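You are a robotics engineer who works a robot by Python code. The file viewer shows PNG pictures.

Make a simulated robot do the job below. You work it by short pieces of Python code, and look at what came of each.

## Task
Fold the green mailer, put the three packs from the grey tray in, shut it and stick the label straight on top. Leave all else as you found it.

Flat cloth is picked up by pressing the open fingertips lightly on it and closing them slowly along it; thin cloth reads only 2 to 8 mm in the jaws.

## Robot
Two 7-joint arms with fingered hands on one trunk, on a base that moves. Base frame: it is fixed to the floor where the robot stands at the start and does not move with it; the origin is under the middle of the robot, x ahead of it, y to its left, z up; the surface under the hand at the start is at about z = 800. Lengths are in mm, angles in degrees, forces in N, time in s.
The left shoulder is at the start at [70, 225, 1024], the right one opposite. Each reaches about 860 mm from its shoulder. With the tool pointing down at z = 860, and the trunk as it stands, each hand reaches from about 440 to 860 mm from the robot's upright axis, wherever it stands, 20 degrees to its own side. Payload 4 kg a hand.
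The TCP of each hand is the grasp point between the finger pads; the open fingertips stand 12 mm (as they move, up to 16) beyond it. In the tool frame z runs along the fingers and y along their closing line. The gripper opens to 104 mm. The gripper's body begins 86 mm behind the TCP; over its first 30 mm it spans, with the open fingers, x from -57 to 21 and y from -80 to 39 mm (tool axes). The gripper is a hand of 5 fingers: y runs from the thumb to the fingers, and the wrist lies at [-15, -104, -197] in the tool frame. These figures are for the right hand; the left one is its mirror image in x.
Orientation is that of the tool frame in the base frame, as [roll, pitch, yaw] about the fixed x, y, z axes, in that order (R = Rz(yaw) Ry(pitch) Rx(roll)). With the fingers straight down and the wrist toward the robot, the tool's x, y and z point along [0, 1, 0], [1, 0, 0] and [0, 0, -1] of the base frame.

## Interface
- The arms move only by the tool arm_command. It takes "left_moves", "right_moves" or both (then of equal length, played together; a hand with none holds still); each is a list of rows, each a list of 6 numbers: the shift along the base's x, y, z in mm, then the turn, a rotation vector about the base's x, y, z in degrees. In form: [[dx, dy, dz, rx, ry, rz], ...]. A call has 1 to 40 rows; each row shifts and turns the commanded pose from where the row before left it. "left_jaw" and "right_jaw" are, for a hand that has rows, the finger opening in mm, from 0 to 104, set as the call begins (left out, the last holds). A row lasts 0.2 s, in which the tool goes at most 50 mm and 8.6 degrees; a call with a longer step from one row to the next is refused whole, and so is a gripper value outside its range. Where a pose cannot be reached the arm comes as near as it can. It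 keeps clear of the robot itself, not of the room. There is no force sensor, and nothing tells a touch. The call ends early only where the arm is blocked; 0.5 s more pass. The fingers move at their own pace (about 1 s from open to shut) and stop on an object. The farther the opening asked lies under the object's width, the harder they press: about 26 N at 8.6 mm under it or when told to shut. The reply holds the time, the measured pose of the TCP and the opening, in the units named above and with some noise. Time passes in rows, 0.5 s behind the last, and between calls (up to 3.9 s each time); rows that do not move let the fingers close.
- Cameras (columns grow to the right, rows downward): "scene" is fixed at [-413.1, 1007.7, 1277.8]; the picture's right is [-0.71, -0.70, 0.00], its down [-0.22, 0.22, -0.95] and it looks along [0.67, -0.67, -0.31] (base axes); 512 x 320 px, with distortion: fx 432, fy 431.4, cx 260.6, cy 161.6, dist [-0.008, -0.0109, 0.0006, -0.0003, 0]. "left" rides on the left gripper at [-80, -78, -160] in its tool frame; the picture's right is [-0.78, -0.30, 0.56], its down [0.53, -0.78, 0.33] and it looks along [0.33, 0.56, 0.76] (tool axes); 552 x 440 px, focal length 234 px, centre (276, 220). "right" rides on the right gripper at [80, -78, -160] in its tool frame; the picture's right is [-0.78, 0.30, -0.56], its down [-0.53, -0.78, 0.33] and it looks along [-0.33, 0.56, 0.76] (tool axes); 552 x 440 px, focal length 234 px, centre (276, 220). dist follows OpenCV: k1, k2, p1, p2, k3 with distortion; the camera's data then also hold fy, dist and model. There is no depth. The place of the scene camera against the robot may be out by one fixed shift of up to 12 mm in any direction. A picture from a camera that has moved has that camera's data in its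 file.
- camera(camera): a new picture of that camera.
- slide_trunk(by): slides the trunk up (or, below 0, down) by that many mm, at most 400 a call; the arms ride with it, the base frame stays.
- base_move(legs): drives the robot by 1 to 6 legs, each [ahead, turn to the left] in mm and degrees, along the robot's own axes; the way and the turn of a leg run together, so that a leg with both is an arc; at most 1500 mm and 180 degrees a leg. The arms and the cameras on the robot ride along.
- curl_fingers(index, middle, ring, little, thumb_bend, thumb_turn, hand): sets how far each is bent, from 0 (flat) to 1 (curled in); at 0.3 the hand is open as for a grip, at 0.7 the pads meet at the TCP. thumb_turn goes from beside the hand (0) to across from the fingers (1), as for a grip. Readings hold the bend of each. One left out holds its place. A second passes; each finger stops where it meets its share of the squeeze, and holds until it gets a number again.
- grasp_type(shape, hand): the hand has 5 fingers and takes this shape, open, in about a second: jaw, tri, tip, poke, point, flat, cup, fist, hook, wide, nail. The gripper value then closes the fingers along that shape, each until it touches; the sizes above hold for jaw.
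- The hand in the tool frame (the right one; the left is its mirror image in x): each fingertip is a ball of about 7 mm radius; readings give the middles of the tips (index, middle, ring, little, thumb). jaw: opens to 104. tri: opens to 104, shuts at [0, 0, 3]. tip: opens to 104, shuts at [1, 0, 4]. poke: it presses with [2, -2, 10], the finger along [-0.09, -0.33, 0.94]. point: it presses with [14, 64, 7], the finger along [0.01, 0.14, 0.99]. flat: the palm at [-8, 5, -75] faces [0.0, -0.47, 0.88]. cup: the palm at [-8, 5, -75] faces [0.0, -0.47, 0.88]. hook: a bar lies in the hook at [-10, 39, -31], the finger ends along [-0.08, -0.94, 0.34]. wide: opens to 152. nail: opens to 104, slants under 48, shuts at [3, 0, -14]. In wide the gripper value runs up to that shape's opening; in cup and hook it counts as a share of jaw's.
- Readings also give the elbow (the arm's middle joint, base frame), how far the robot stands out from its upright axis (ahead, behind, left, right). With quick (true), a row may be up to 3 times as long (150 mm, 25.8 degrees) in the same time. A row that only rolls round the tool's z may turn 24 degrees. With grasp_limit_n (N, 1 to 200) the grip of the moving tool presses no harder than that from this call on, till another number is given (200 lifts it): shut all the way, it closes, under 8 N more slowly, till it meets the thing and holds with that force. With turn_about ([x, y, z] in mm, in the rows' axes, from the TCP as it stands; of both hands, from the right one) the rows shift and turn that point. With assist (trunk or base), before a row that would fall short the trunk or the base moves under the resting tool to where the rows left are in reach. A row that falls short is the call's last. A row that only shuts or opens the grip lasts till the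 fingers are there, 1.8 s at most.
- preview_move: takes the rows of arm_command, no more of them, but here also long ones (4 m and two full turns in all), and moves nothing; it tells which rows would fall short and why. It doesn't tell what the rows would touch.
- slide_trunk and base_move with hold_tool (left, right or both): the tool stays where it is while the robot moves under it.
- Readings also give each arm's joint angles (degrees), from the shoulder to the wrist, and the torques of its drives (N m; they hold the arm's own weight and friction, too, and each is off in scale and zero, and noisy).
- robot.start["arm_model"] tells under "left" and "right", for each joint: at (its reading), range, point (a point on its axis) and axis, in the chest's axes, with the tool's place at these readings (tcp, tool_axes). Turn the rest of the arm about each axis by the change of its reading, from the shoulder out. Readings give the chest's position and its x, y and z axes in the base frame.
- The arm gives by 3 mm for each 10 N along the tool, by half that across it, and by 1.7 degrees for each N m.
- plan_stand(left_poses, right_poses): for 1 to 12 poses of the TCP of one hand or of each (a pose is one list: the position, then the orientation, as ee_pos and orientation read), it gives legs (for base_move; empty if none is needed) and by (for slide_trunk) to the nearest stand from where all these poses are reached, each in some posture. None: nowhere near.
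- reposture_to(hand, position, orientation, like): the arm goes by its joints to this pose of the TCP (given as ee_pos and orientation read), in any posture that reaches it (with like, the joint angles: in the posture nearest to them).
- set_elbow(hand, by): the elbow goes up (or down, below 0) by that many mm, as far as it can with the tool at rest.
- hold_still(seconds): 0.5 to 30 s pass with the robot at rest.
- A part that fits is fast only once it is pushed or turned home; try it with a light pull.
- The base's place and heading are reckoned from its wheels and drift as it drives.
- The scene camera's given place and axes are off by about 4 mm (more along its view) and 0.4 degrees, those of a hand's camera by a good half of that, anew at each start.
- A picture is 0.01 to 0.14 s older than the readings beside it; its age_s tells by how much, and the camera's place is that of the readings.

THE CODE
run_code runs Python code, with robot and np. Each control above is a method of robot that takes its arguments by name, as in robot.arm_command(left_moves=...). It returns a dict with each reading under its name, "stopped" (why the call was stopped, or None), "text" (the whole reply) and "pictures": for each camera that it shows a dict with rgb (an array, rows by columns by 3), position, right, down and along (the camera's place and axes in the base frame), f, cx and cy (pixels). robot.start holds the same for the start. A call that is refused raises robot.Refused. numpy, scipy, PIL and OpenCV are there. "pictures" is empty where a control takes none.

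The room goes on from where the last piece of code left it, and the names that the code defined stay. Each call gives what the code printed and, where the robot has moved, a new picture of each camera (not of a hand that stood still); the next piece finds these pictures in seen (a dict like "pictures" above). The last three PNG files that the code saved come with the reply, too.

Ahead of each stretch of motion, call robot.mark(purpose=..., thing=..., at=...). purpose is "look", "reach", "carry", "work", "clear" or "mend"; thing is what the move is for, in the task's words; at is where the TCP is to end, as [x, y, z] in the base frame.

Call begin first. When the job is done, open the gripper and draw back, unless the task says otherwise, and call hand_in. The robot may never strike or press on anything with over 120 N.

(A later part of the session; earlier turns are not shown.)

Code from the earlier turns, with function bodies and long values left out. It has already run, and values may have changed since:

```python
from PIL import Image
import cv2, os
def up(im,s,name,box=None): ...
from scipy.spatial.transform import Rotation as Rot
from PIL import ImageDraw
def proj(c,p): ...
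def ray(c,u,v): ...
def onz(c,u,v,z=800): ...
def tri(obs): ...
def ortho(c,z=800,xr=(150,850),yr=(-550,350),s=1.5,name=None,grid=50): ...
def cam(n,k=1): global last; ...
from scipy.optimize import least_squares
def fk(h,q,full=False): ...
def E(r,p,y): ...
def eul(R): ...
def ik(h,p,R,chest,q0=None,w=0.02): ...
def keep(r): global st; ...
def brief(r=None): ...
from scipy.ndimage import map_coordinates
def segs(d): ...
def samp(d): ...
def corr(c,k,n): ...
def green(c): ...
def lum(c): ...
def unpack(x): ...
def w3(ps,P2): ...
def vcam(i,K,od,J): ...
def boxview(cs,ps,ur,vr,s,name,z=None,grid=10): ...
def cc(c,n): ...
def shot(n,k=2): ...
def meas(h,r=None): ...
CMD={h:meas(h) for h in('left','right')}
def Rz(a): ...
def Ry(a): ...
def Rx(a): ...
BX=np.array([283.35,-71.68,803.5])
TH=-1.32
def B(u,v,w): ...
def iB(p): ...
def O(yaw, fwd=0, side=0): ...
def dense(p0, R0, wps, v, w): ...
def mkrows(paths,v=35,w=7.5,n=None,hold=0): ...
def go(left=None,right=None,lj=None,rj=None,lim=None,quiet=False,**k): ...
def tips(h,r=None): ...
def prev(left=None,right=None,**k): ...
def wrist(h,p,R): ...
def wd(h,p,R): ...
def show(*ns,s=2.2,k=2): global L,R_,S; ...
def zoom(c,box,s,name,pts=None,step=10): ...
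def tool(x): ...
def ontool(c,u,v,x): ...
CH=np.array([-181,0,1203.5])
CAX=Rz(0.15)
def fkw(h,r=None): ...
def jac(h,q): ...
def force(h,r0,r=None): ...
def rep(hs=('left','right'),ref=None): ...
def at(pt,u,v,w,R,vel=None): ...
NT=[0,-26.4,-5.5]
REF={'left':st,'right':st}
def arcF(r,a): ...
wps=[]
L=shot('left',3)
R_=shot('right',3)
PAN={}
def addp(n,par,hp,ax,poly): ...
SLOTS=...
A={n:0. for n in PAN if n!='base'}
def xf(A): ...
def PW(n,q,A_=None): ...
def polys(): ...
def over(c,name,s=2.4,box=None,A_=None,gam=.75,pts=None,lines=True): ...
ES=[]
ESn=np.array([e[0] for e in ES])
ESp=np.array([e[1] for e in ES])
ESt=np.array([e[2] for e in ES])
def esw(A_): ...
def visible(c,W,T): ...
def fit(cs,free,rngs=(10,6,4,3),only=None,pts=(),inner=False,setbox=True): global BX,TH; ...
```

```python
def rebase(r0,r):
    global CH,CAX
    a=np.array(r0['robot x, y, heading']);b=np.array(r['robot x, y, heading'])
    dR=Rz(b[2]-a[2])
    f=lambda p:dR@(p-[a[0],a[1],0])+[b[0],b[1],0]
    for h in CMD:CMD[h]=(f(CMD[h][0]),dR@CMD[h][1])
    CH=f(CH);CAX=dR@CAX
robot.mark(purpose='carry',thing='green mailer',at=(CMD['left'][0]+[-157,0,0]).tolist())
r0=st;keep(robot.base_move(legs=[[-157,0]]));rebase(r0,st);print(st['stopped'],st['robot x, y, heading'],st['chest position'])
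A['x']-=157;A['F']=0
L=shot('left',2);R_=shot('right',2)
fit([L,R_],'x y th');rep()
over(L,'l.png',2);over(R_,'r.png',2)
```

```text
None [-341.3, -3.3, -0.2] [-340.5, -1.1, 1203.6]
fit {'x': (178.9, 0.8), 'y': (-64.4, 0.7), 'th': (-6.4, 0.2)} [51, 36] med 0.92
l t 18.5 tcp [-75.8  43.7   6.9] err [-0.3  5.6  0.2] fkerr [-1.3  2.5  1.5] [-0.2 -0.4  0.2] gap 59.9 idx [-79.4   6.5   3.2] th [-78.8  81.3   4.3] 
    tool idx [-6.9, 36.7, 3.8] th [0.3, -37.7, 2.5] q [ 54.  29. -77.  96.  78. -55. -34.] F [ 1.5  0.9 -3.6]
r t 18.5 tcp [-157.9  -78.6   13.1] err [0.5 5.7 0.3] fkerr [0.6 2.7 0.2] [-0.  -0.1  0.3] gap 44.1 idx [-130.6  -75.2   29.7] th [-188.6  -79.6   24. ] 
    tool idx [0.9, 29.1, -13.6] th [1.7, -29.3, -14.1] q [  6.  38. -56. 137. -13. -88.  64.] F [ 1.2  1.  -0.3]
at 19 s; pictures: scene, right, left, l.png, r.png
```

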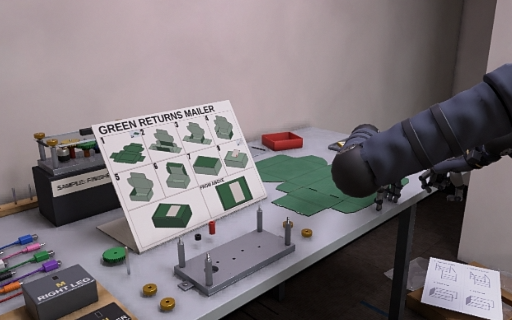

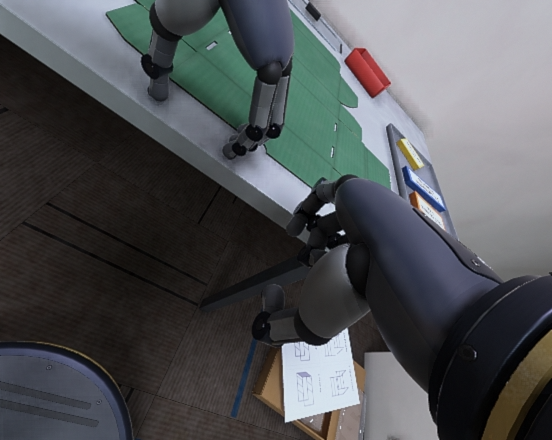

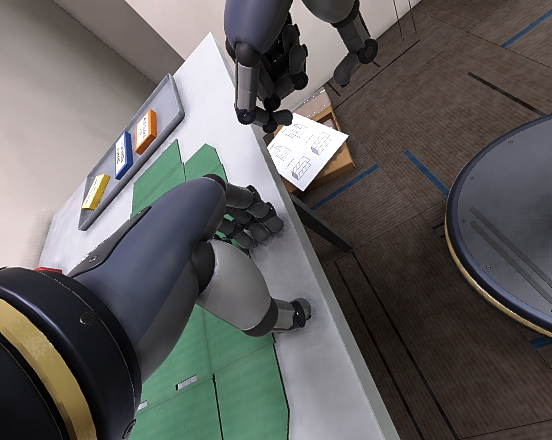

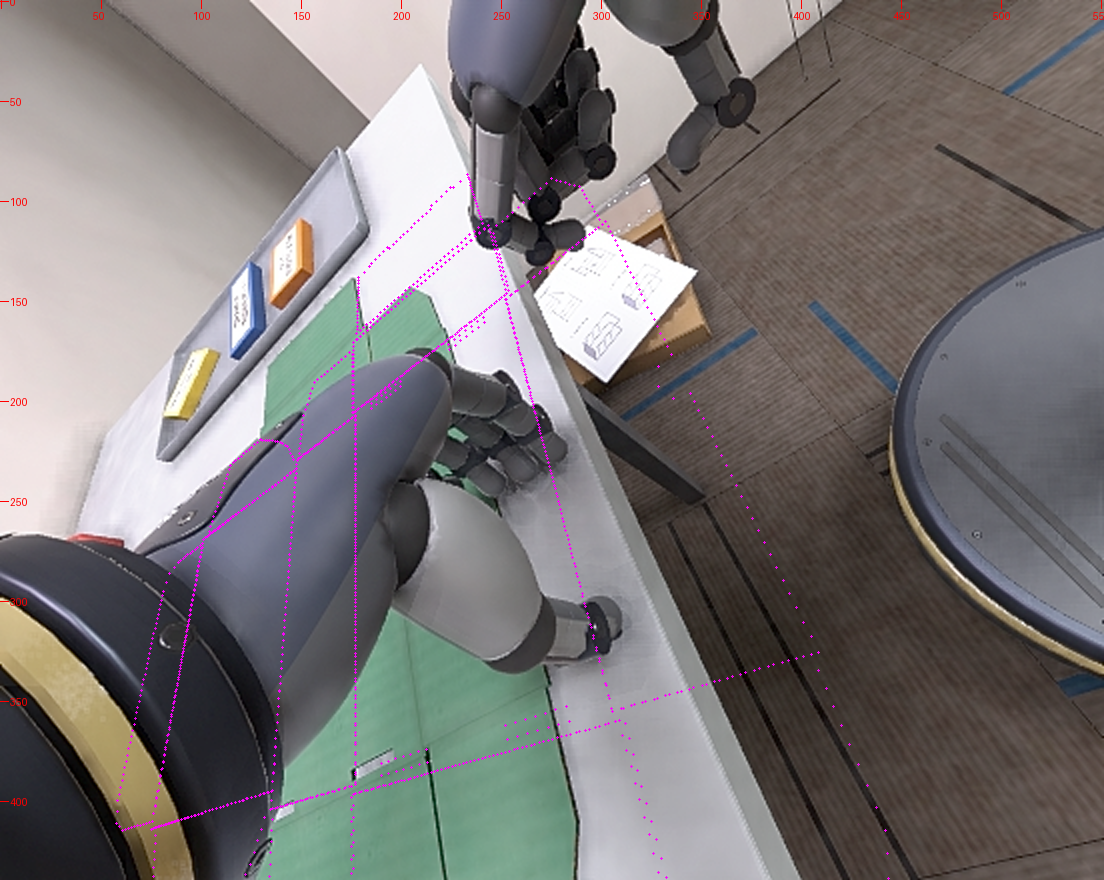

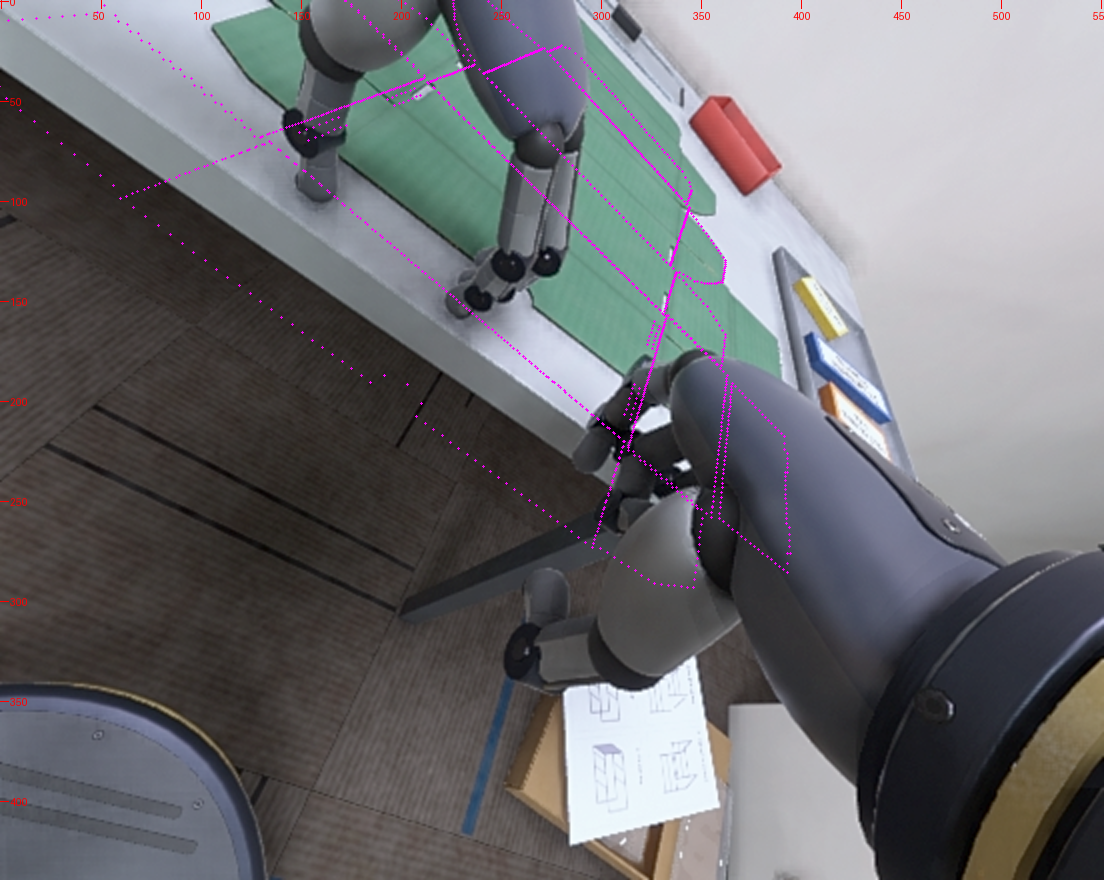

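```python
A.update(x=280,y=-72,th=-2)
S=shot('scene',4)
fit([L,R_,S],'x y th',rngs=(14,10,6,4,3))
for h in CMD: print(h,meas(h)[0]-CMD[h][0],fkw(h)[0]-CMD[h][0])
CH=np.array([-340.5,-1.2,1203.5]);CAX=Rz(np.degrees(np.arctan2(st['chest axes'][0][1],st['chest axes'][0][0])))
for h in CMD: print(h,fkw(h)[0]-meas(h)[0])
over(L,'l.png',2);over(R_,'r.png',2)
```

```text
fit {'x': (285.4, 0.2), 'y': (-77.5, 0.2), 'th': (0.6, 0.1)} [97, 169, 211] med 0.58
left [-0.2662053   5.59192923  0.2       ] [-1.32011439  2.50119842  1.49372272]
right [0.52350454 5.70788844 0.34261615] [0.55617943 2.6866829  0.22590858]
left [-0.85987671 -0.27249515  1.29372272]
right [ 0.10533029 -0.10096631 -0.11670757]
at 19 s; pictures: l.png, r.png
```

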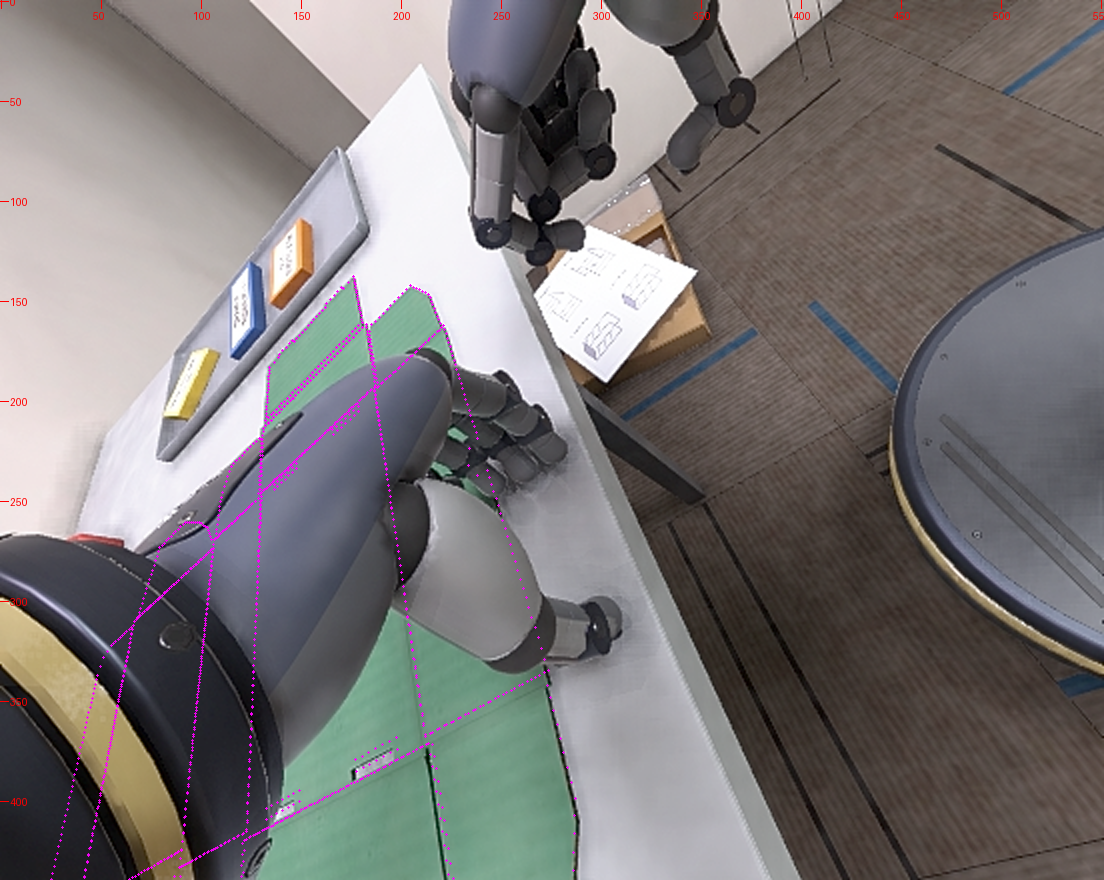

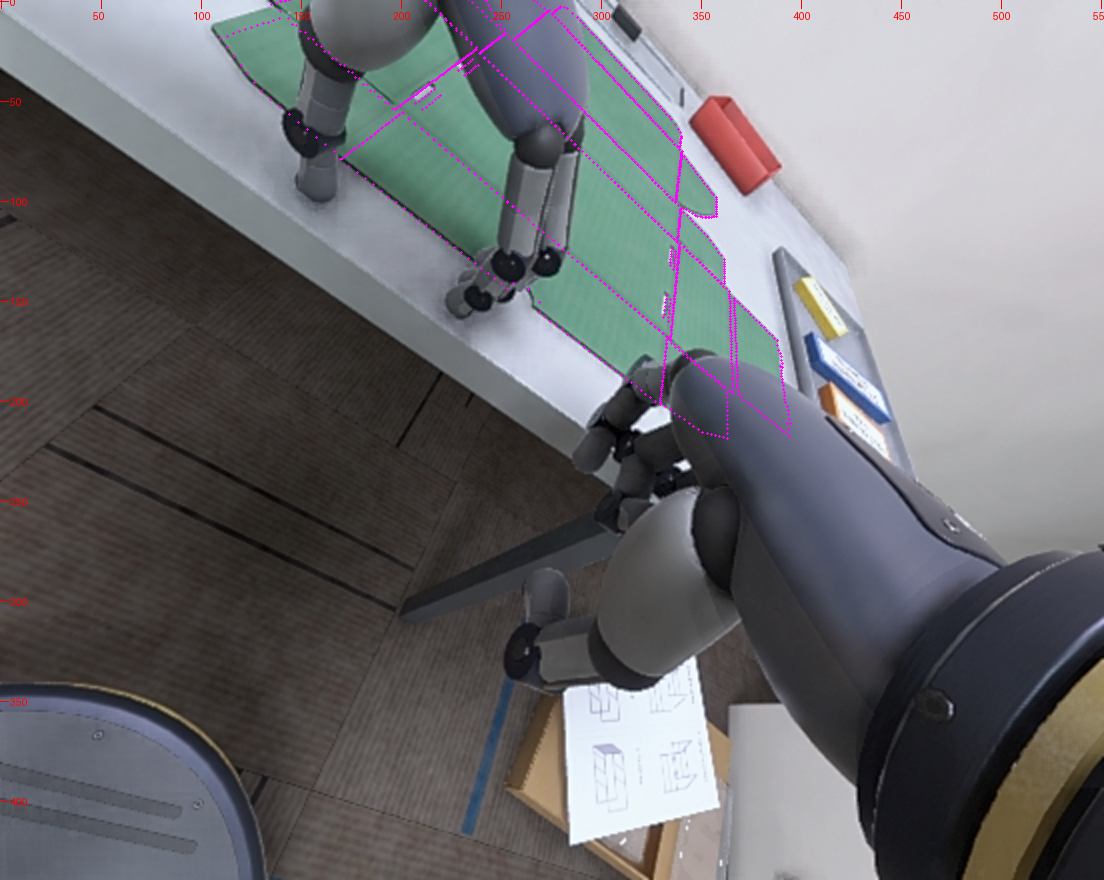

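```python
fit([L,R_],'x y th',rngs=(6,4,3))
for h in CMD:CMD[h]=(CMD[h][0]+[0,5.5,0],CMD[h][1])
for u in (-5,-15,-25):
    prev(left=[(CMD['left'][0]+[10,0,25],None),(B(u,10,20),O(0)),(B(u,10,-10),O(0))])
PT=np.array([14,106,-19.])
for fw in (10,20,28):
    R=O(90,fw);tgt=np.array([0,-115,778.])
    prev(right=[(tgt-R@PT,R)]);print(wrist('right',tgt-R@PT,R).round())
```

```text
fit {'x': (285.1, 0.3), 'y': (-77.8, 0.2), 'th': (0.6, 0.1)} [97, 167] med 0.59
7 rows: ['every row is in reach']
7 rows: ['every row is in reach']
6 rows: ['every row is in reach']
4 rows: ['every row is in reach']
[-237. -146.  917.]
5 rows: ['every row is in reach']
[-258. -147.  873.]
5 rows: ['every row is in reach']
[-269. -147.  837.]
at 19 s; pictures: scene
```

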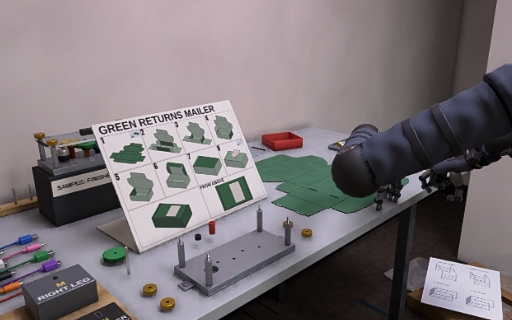

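```python
robot.mark(purpose='mend',thing='green mailer',at=B(-8,8,0).tolist())
keep(robot.curl_fingers(hand='right',index=0,middle=1,ring=1,little=1,thumb_bend=0.55,thumb_turn=0.7))
print(st['right_fingertips'],st['right_bend'])
PT=np.array(st['right_fingertips'][0])
R=O(90,20);tgt=np.array([0,-125,778.])
go(left=[(CMD['left'][0]+[12,0,22],None),(B(-8,8,24),O(0))],right=[(tgt+[20,0,35]-O(90,14)@PT,O(90,14)),(tgt-R@PT,R)],v=30)
r=keep(robot.grasp_type(shape='wide',hand='left'));print(st['left_fingertips'],st['left_bend'],st['left_finger_gap'])
L=shot('left',2);R_=shot('right',2)
fit([L,R_],'x y th',rngs=(8,6,4,3));rep()
over(L,'l.png',2);over(R_,'r.png',2.4)
```

```text
[[8.6, 58.2, -9.1], [-9.9, -6.4, -57.1], [-23.9, -10.3, -62.2], [-35.8, -9.5, -66.8], [19.8, -18.6, -5.9]] [0.35, 1.0, 1.0, 1.0, 0.38, 0.98]
l t 21.7 tcp [-7.2  9.3 25.3] err [0.8 1.3 1.3] fkerr [-0.8  1.   3. ] [-0.2 -0.1  0.3] gap 59.3 idx [-13.9 -27.4  21.6] th [-7.1 47.  22.7] 
    tool idx [-6.9, 36.7, 3.8] th [0.3, -37.7, 2.5] q [ 65.   0. -68.  40.  91. -63. -62.] F [-0.7  2.   6.6]
r t 21.7 tcp [-337.9  -53.2  -52.5] err [-0.8 -0.4  1.5] fkerr [-0.9 -0.2  1.8] [ 0.  -0.   0.5] gap 111.5 idx [-257.8  -41.4   -0.1] th [-365.5  -17.1  -61.8] 
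    tool idx [11.1, 93.3, -21.8] th [36.4, -28.8, -0.6] q [-12.  44. -66. 128. -52. -70.  85.] F [-8.2 -2.4  6.2]
[[-6.2, 82.3, -14.2], [10.7, 80.8, -11.4], [27.8, 80.3, -12.0], [45.1, 75.7, -34.7], [1.8, -83.1, -13.3]] [0.14, 0.17, 0.16, 0.02, 0.0, 1.0] 149.2
fit {'x': (285.7, 0.1), 'y': (-77.3, 0.1), 'th': (0.3, 0.1)} [121, 298] med 1.03
l t 22.6 tcp [-7.8  9.  24.9] err [0.9 1.6 0.9] fkerr [-0.5  2.4  1.9] [-0.1 -0.3  0.4] gap 149.2 idx [-13.1 -73.3  39.2] th [-7.  92.2 38.1] 
    tool idx [-6.2, 82.3, -14.2] th [1.8, -83.1, -13.3] q [ 65.   1. -68.  40.  90. -63. -62.] F [-1.   1.6  7.4]
r t 22.6 tcp [-338.2  -55.2  -52.1] err [-0.6 -0.3  1.9] fkerr [-0.4  0.2  2.5] [0.1 0.  0.5] gap 115.2 idx [-256.4  -41.9    3.1] th [-367.2  -12.4  -58.3] 
    tool idx [12.3, 95.9, -23.8] th [43.2, -28.9, -3.8] q [-12.  44. -66. 128. -52. -70.  85.] F [-7.9 -2.2  5.9]
at 23 s; pictures: scene, right, left, l.png, r.png
```

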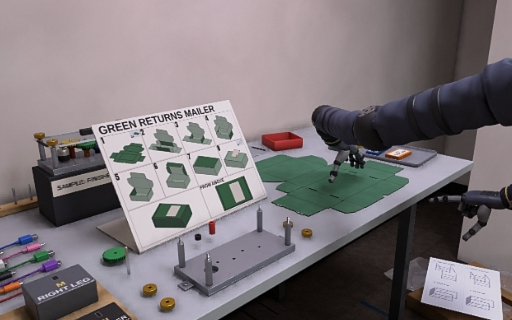

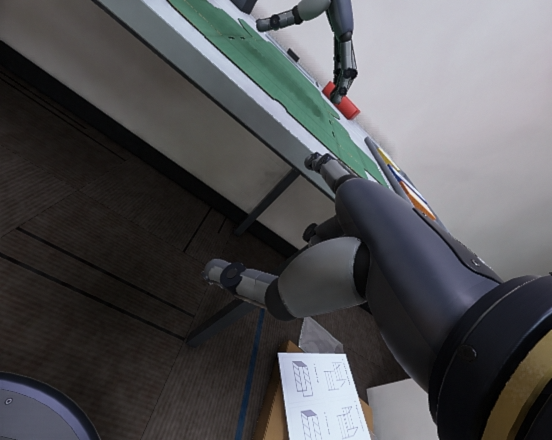

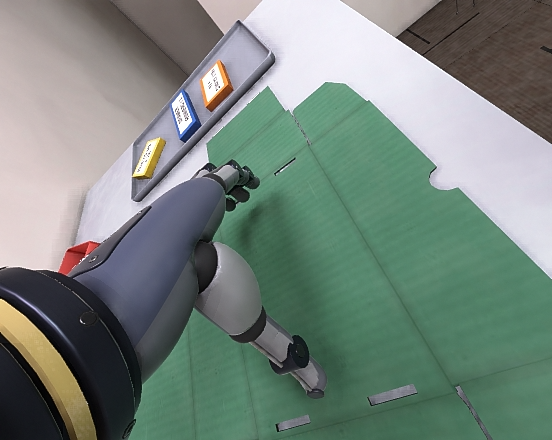

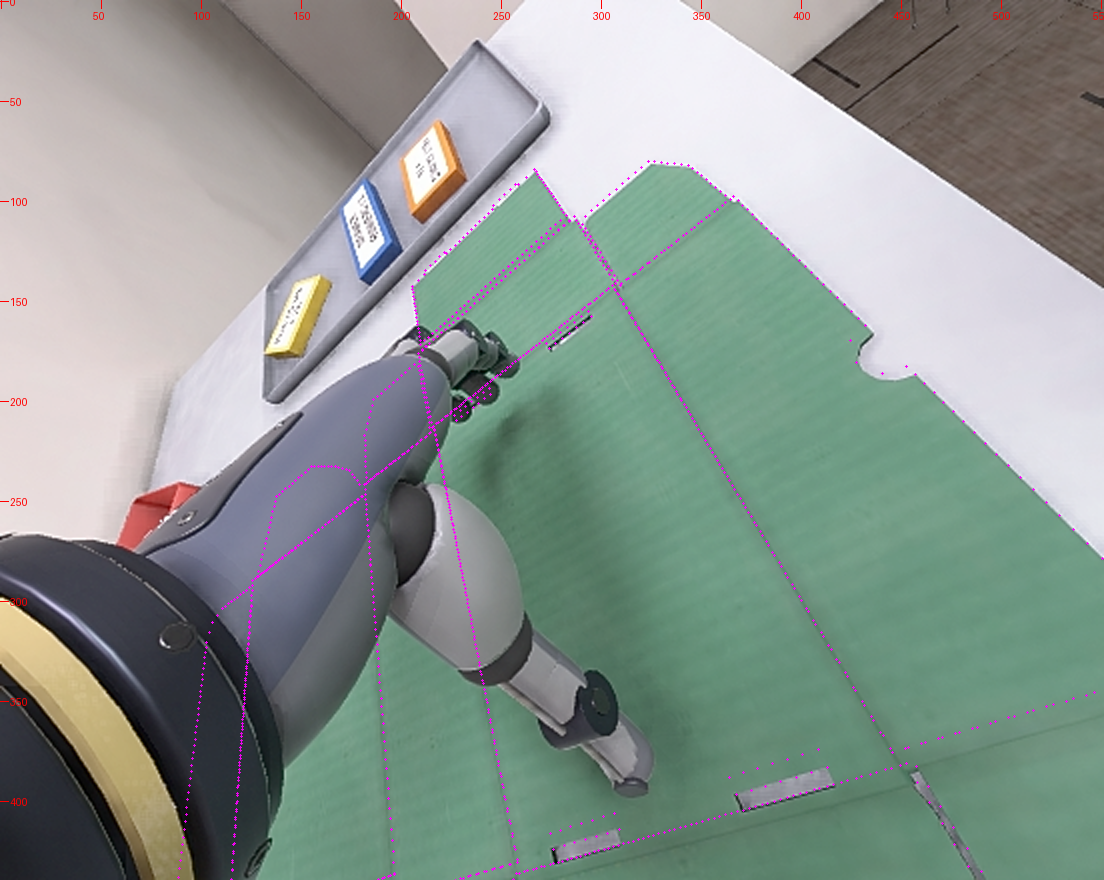

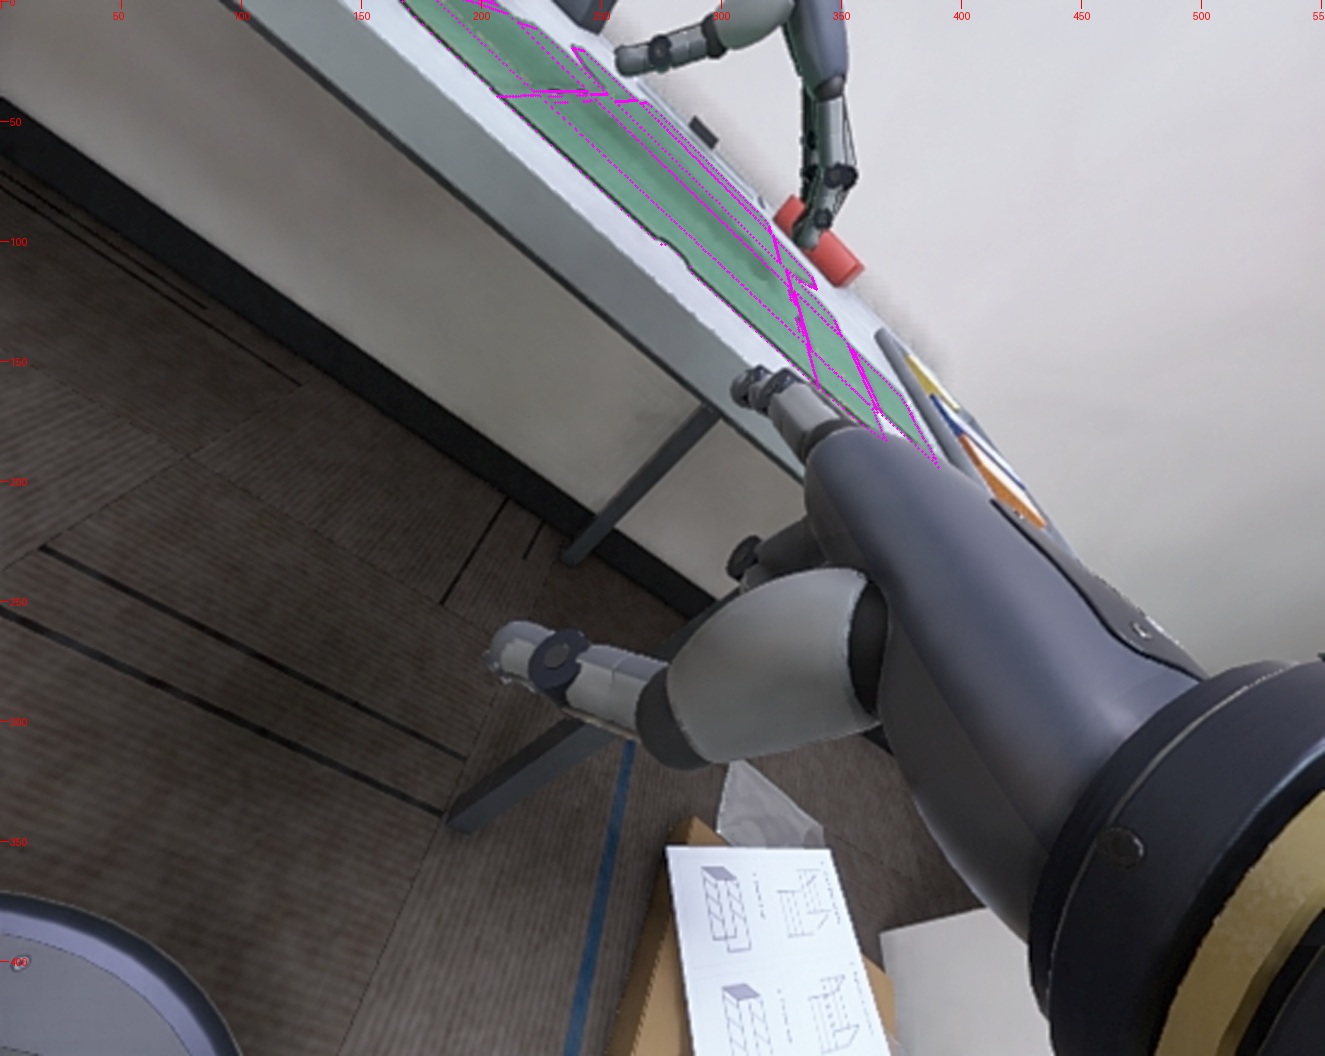

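```python
ES=[]
for k,(n,P_) in enumerate(polys()):
    ar=np.sum(P_[:,0]*np.roll(P_[:,1],-1)-P_[:,1]*np.roll(P_[:,0],-1));sg=np.sign(ar)*(1 if k<len(PAN) else -1)
    for i in range(len(P_)):
        a,b=P_[i-1],P_[i];l=np.linalg.norm(b-a)
        if l<10:continue
        t=(b-a)/l
        for f in (np.arange(int(l/6))+.5)/int(l/6):ES.append((n,a+f*(b-a),t,sg*np.array([t[1],-t[0],0])))
ESn=np.array([e[0] for e in ES]);ESp=np.array([e[1] for e in ES]);ESt=np.array([e[2] for e in ES]);ESo=np.array([e[3] for e in ES])
def esw(A_):
    T=xf(A_);W=np.zeros_like(ESp);Tt=W.copy();Oo=W.copy()
    for n in PAN:
        k=ESn==n;R,t=T[n];W[k]=ESp[k]@R.T+t;Tt[k]=ESt[k]@R.T;Oo[k]=ESo[k]@R.T
    return W,Tt,T,Oo
def covered(c,W,T):
    hit=np.zeros(len(W),bool);o=c['position']
    for n,p in PAN.items():
        R,t=T[n];ol=(o-t)@R;wl=(W-t)@R;den=wl[:,2]-ol[2];f=-ol[2]/np.where(abs(den)<1e-9,1e-9,den)
        q=ol+(wl-ol)*f[:,None];cont=p['poly'][:,:2].astype('float32');lo,hi=cont.min(0),cont.max(0)
        for j in np.where((f>0)&~hit&(q[:,0]>lo[0])&(q[:,0]<hi[0])&(q[:,1]>lo[1])&(q[:,1]<hi[1]))[0]:
            if cv2.pointPolygonTest(cont,(float(q[j,0]),float(q[j,1])),False)>0:
                if n=='base' and 23<abs(q[j,0])<53 and 104.5<abs(q[j,1])<109.3:continue
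                hit[j]=True
    return hit
def fit(cs,free,rngs=(10,6,4,3),only=None,pts=(),setbox=True,dark=False):
    global BX,TH
    free=free.split() if isinstance(free,str) else free
    x0=np.array([A[k] for k in free],float);x=x0.copy()
    for rng in rngs:
        A_={**A,**dict(zip(free,x))};W,Tt,T,Oo=esw(A_);obs=[]
        for c in cs:
            im=c['rgb'].astype(float);G=(im[...,1]-.5*(im[...,0]+im[...,2]))/(im.mean(-1)+8);Lm=im[...,0]
            a=proj(c,W);tn=proj(c,W+Tt)-a;n=tn[:,::-1]*[1,-1];n/=np.linalg.norm(n,axis=1)[:,None]+1e-9
            n*=np.sign(((proj(c,W+Oo)-a)*n).sum(1))[:,None]
            vis=visible(c,W,T)&~covered(c,W+2.5*Oo,T);ts=np.arange(-rng-2,rng+2.01,.5);o=[]
            for j in np.where(vis&np.isfinite(a[:,0]))[0]:
                if only and ESn[j] not in only:continue
                if not(5<a[j,0]<G.shape[1]-5 and 5<a[j,1]<G.shape[0]-5):continue
                q=a[j]+ts[:,None]*n[j];g=map_coordinates(G,[q[:,1],q[:,0]],order=1,mode='nearest');l=map_coordinates(Lm,[q[:,1],q[:,0]],order=1,mode='nearest')
                dl=(l[2:]-l[:-2]) if not dark else (g[:-2]-g[2:]);k=np.argmax(dl[3:-3]/(1+(ts[4:-4]/rng)**2))+4
                g1,g2,l1,l2=g[k-4],g[k+4],l[k-4],l[k+4]
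                if g1>.15 and g2<.1 and((l2>l1+25 and l2>100) or dark):
                    w=np.maximum(dl[k-2:k+1],1e-6);o.append((j,*(a[j]+(ts[k-1:k+2]@w/w.sum())*n[j]),*n[j]))
            obs.append(np.array(o).reshape(-1,5))
        def res(x):
            A_={**A,**dict(zip(free,x))};W=esw(A_)[0];r=[]
            for c,o in zip(cs,obs):r.append(((proj(c,W[o[:,0].astype(int)])-o[:,1:3])*o[:,3:5]).sum(1))
            for c,u,v,n,q in pts:r.append((proj(c,PW(n,q,A_))-[u,v])*(3 if cs else 1))
            return np.nan_to_num(np.concatenate(r+[(x-x0)/30]))
        s=least_squares(res,x,loss='soft_l1' if len(cs) else 'linear',f_scale=max(1,rng/3));x=s.x
    A.update(zip(free,[float(v) for v in x]))
    sd=np.sqrt(np.diag(np.linalg.inv(s.jac.T@s.jac+1e-6*np.eye(len(x)))))
    print('fit',{k:(round(A[k],1),round(float(e),1)) for k,e in zip(free,sd)},[len(o) for o in obs],'med',np.median(abs(s.fun)).round(2))
    if setbox:BX=np.array([A['x'],A['y'],803.5]);TH=A['th']
fit([L],'x y th')
robot.mark(purpose='reach',thing='green mailer',at=B(-8,6,-16).tolist())
keep(robot.curl_fingers(hand='left',index=0,middle=0,ring=0,little=0))
PT=np.array(st['right_fingertips'][0]);R=O(90,20)
go(left=[(B(-8,6,-3),O(0,-3))],right=[(np.array([0,-125,777.])-R@PT,R)],v=12,hold=1)
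print(st['left_fingertips'],st['left_bend'],st['right_fingertips'],st['right_bend']);print(iB(tips('left')).round(1))
L=shot('left',2);R_=shot('right',2)
over(L,'l.png',2);zoom(R_,(150,0,400,200),5,'r.png')
```

```text
fit {'x': (285.6, 0.1), 'y': (-73.1, 0.1), 'th': (0.2, 0.1)} [104] med 0.12
l t 25.4 tcp [-7.7  7.2 -3. ] err [0.3 1.2 0. ] fkerr [-0.6 -0.5  2.1] [-0.2 -0.   0.2] gap 165.4 idx [-19.8 -90.   15.7] th [-8.7 90.  16.8] 
    tool idx [-12.4, 96.1, -23.4] th [-0.7, -83.7, -15.7] q [ 66.  -3. -75.  32.  96. -61. -66.] F [-1.2  2.6  8.1]
r t 25.4 tcp [-366.9  -63.1  -81.6] err [0.9 0.  0.1] fkerr [ 0.  -0.3  1. ] [0.1 0.1 0.5] gap 115.2 idx [-284.9  -50.2  -26.6] th [-395.2  -16.6  -86.6] 
    tool idx [12.3, 95.9, -23.8] th [46.7, -28.0, -4.7] q [-16.  44. -67. 123. -59. -69.  92.] F [-9.5 -2.8  6.5]
[[-12.4, 96.1, -23.4], [10.7, 105.9, -19.4], [32.0, 98.0, -24.0], [54.7, 75.7, -36.6], [-0.7, -83.7, -15.7]] [0.0, 0.01, 0.0, 0.0, 0.0, 1.0] [[12.3, 95.9, -23.8], [-9.9, -6.4, -57.1], [-23.9, -10.3, -62.2], [-35.8, -9.5, -66.8], [46.7, -28.0, -4.7]] [0.01, 1.0, 1.0, 1.0, 0.59, 0.79]
[[-19.8 -90.   15.7]
 [  3.3 -99.5  11.2]
 [ 24.6 -91.8  16.2]
 [ 47.2 -70.   29.9]
 [ -8.7  90.   16.8]]
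at 25 s; pictures: scene, right, left, l.png, r.png
```

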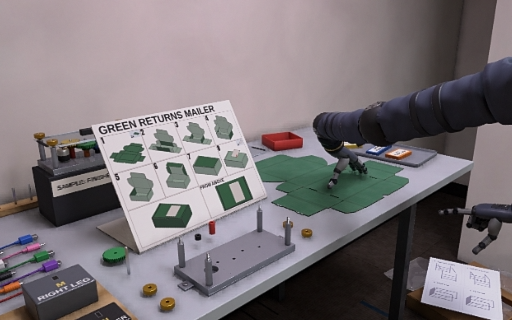

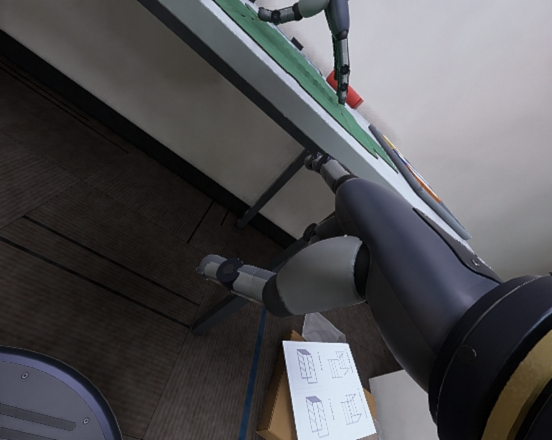

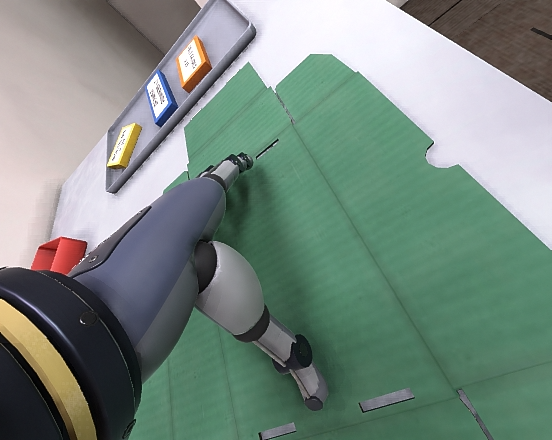

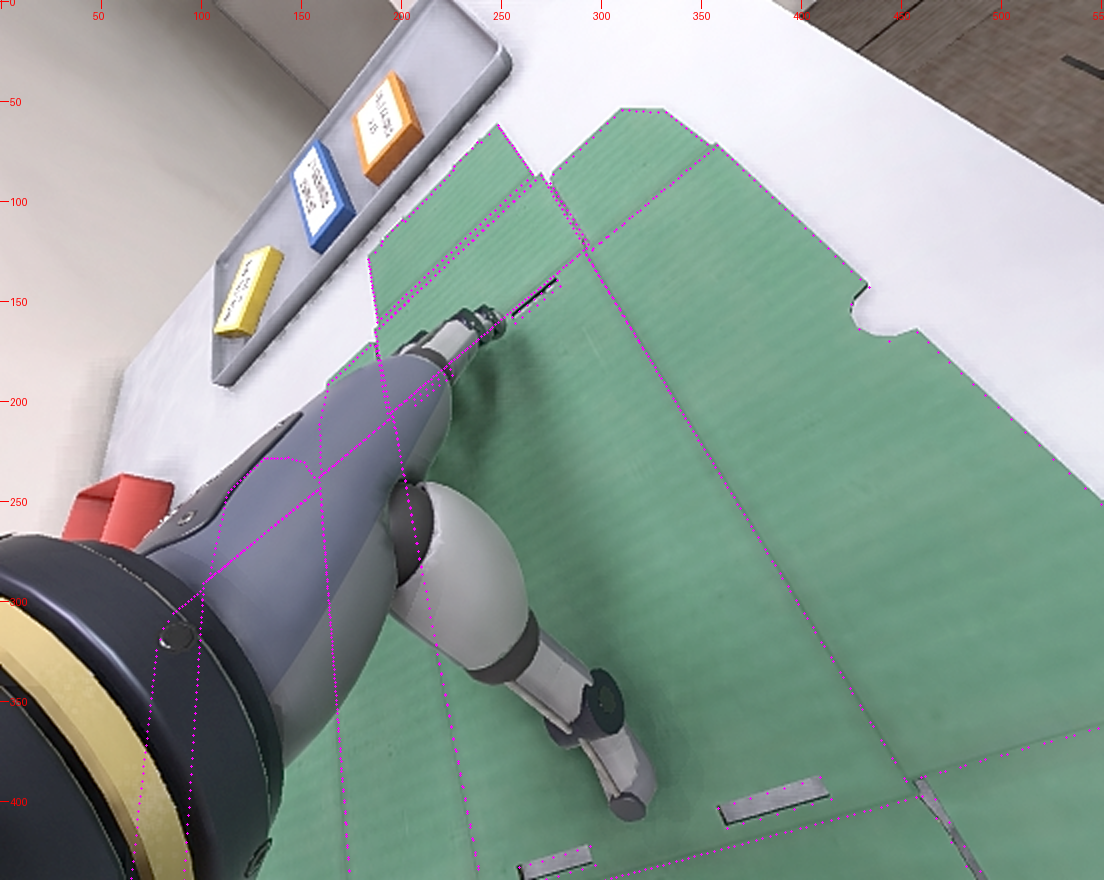

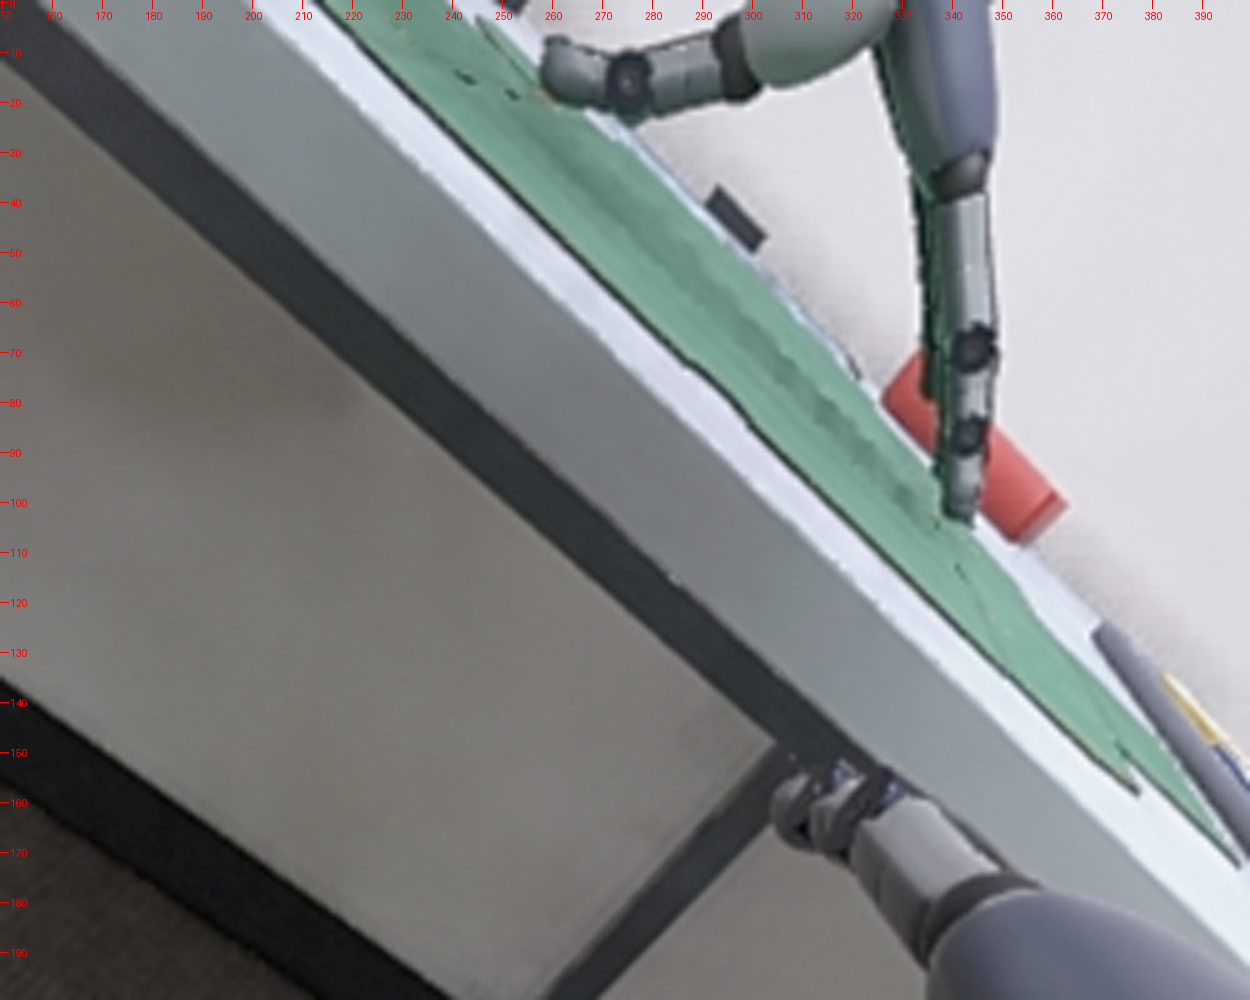

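```python
REF['left']=st
robot.mark(purpose='carry',thing='green mailer',at=(B(-8,6,-14.5)+[-157,0,0]).tolist())
go(left=[(B(-8,6,-14.5),O(0,-1.5),6),(B(-8-35,6,-14.5),O(0,-1.5),12)])
print(iB(tips('left')).round(1))
L=shot('left',2)
A['x']-=35;fit([L],'x y th');over(L,'l.png',2)
```

```text
l t 26.8 tcp [-42.4   5.1 -11.6] err [ 0.6 -0.9  2.9] fkerr [ 0.4 -1.   0.9] [-0.1 -0.6  0.3] gap 165.9 idx [-54.6 -91.6   9.3] th [-41.6  88.1   6.7] 
    tool idx [-12.4, 96.1, -23.4] th [1.4, -83.4, -16.3] q [ 63.   5. -78.  49.  93. -56. -57.] F [-1.1 -1.4 -5.1]
[[ -54.6  -91.6    9.3]
 [ -32.5 -101.6    4.4]
 [ -10.2  -93.3   10.3]
 [  12.3  -71.2   23.7]
 [ -41.6   88.1    6.7]]
fit {'x': (275.5, 0.1), 'y': (-72.4, 0.2), 'th': (0.9, 0.1)} [104] med 0.41
at 27 s; pictures: scene, left, l.png
```

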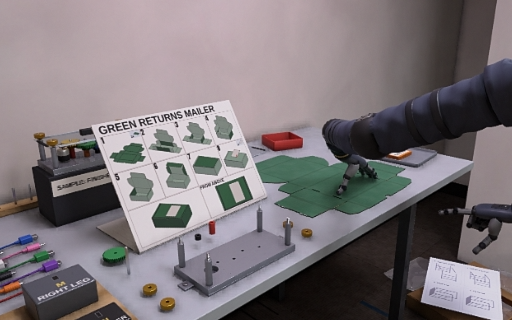

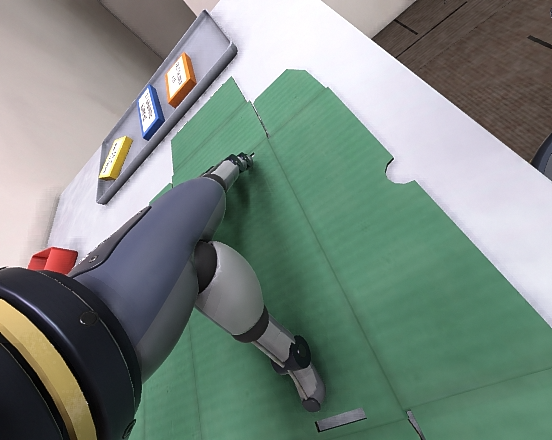

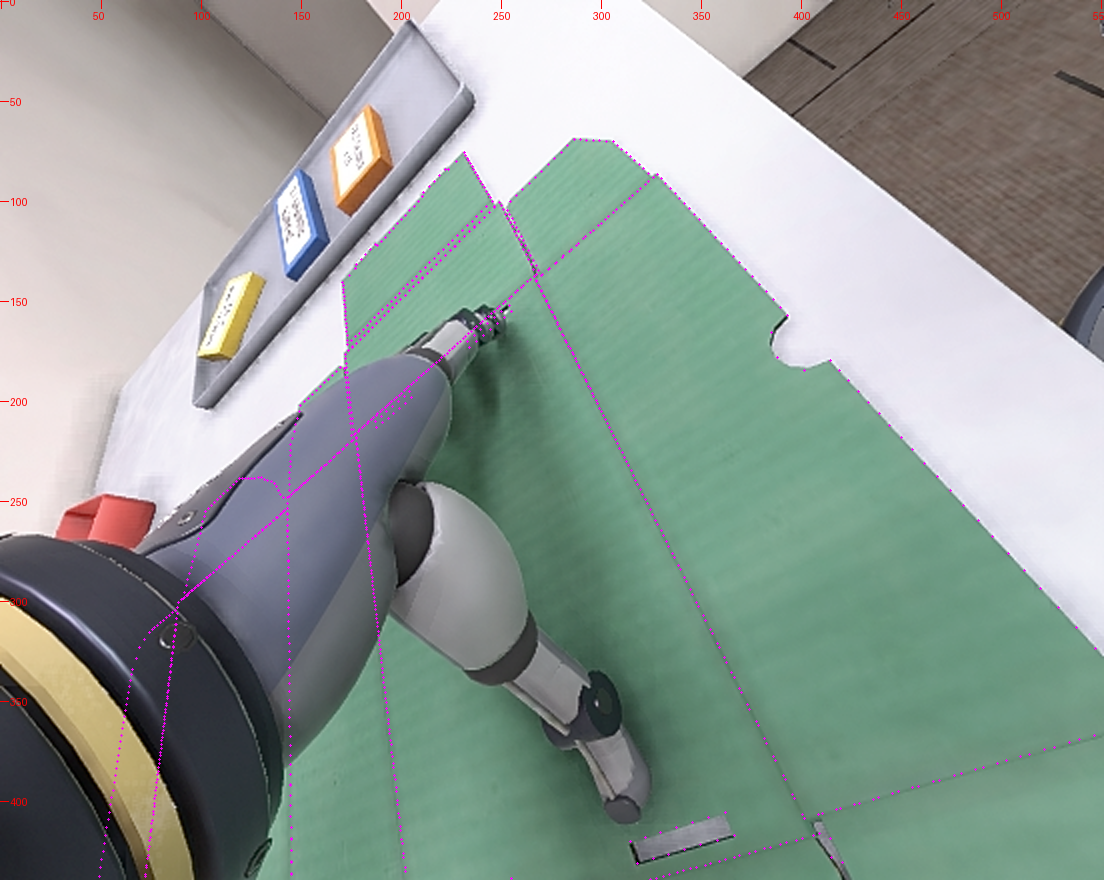

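```python
p0,R0_=CMD['left']
go(left=[(p0+[0,0,-4],None,2),(p0+[-30,0,-4],None,10)])
print(st['left_fingertips'],iB(tips('left')).round(1))
L=shot('left',2)
A['x']-=20;fit([L],'x y th',rngs=(16,10,6,4,3));over(L,'l.png',2)
```

```text
l t 28.3 tcp [-60.7   6.7 -13.3] err [2.1 0.5 5.2] fkerr [ 0.4 -0.4  3.9] [ 0.  -0.3  0.2] gap 166.2 idx [-74.1 -89.9   7.5] th [-57.9  89.8   5.1] 
    tool idx [-12.4, 96.1, -23.4] th [2.2, -83.6, -16.2] q [ 62.   9. -80.  60.  89. -54. -49.] F [-0.8 -2.3 -8.5]
[[-12.4, 96.1, -23.4], [9.8, 108.8, -23.1], [32.0, 98.0, -24.0], [54.7, 75.7, -36.6], [2.2, -83.6, -16.2]] [[ -74.1  -89.9    7.5]
 [ -52.  -102.7    7. ]
 [ -29.7  -92.2    8.3]
 [  -6.9  -70.4   21.6]
 [ -57.9   89.8    5.1]]
fit {'x': (261.2, 0.1), 'y': (-70.9, 0.5), 'th': (0.4, 0.1)} [99] med 0.47
at 28 s; pictures: scene, left, l.png
```

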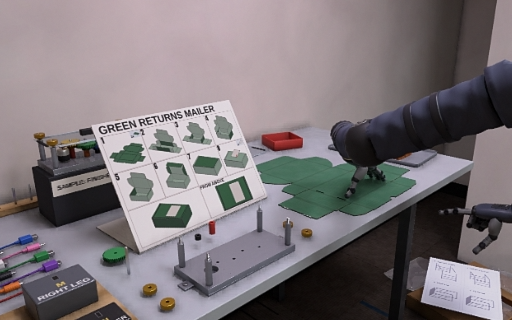

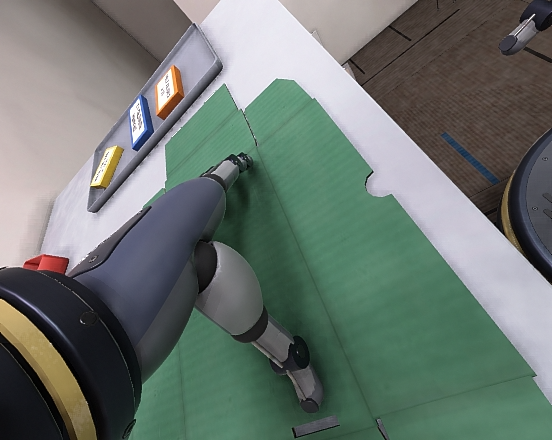

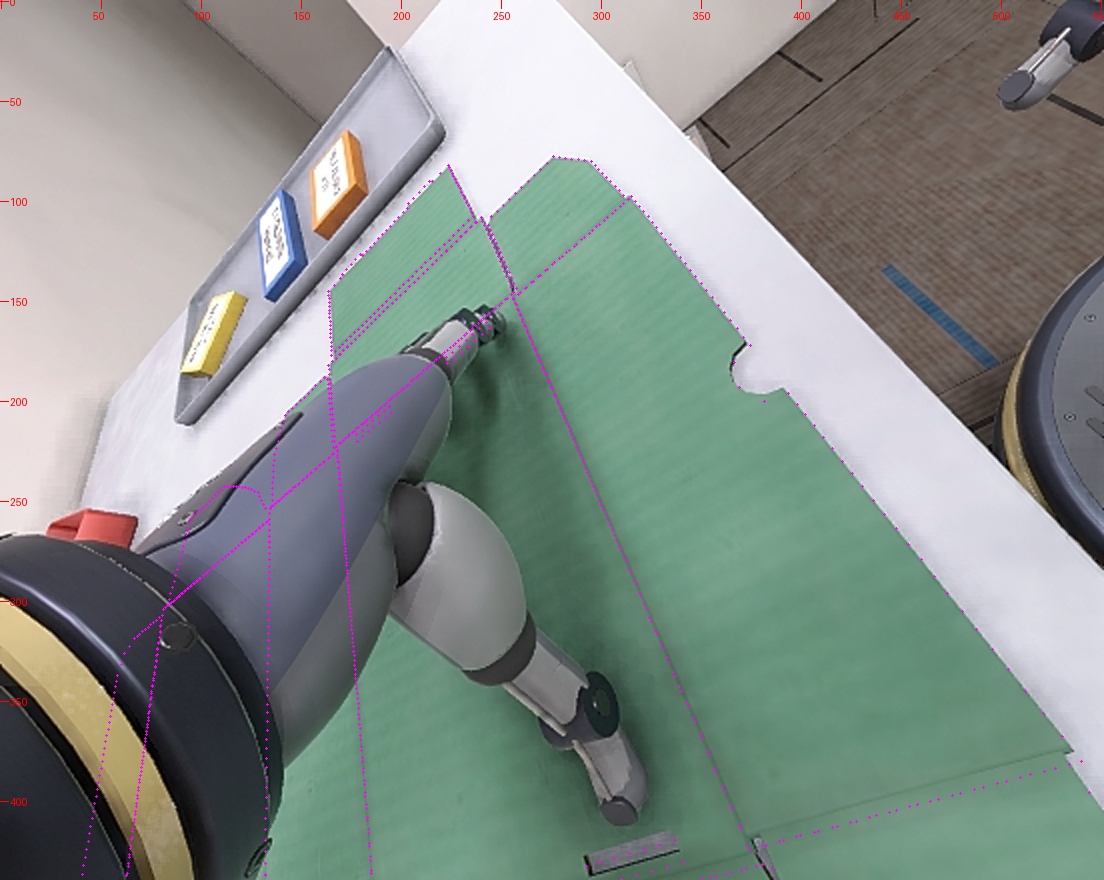

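```python
p0,R0_=CMD['left']
go(left=[(p0+[-3,0,-2],None,3),(p0+[-105,0,-2],None,12)])
print(st['left_fingertips'],tips('left').round(1))
L=shot('left',2);R_=shot('right',2)
A['x']-=55;fit([L],'x y th',rngs=(24,16,10,6,4,3),dark=True);over(L,'l.png',2)
```

```text
l t 30.8 tcp [-150.3    2.   -13.3] err [ 3.3 -2.7  7.2] fkerr [ 2.9 -1.8  6.6] [-0.3 -0.7  0.2] gap 166.3 idx [-162.9  -94.5    7.9] th [-147.5   85.1    4.1] 
    tool idx [-12.4, 96.1, -23.4] th [3.0, -83.4, -15.6] q [ 60.  19. -87.  88.  76. -48. -26.] F [ -3.3  -4.2 -17.4]
[[-12.4, 96.1, -23.4], [10.0, 105.9, -20.0], [32.0, 98.0, -24.0], [54.7, 75.7, -36.6], [3.0, -83.4, -15.6]] [[  98.9 -166.6  811.4]
 [ 121.4 -176.1  808.1]
 [ 143.3 -168.2  812.5]
 [ 165.7 -146.   825.9]
 [ 113.1   13.2  807.6]]
fit {'x': (167.3, 0.1), 'y': (-74.4, 0.2), 'th': (0.5, 0.1)} [111] med 0.51
at 31 s; pictures: scene, left, l.png
```

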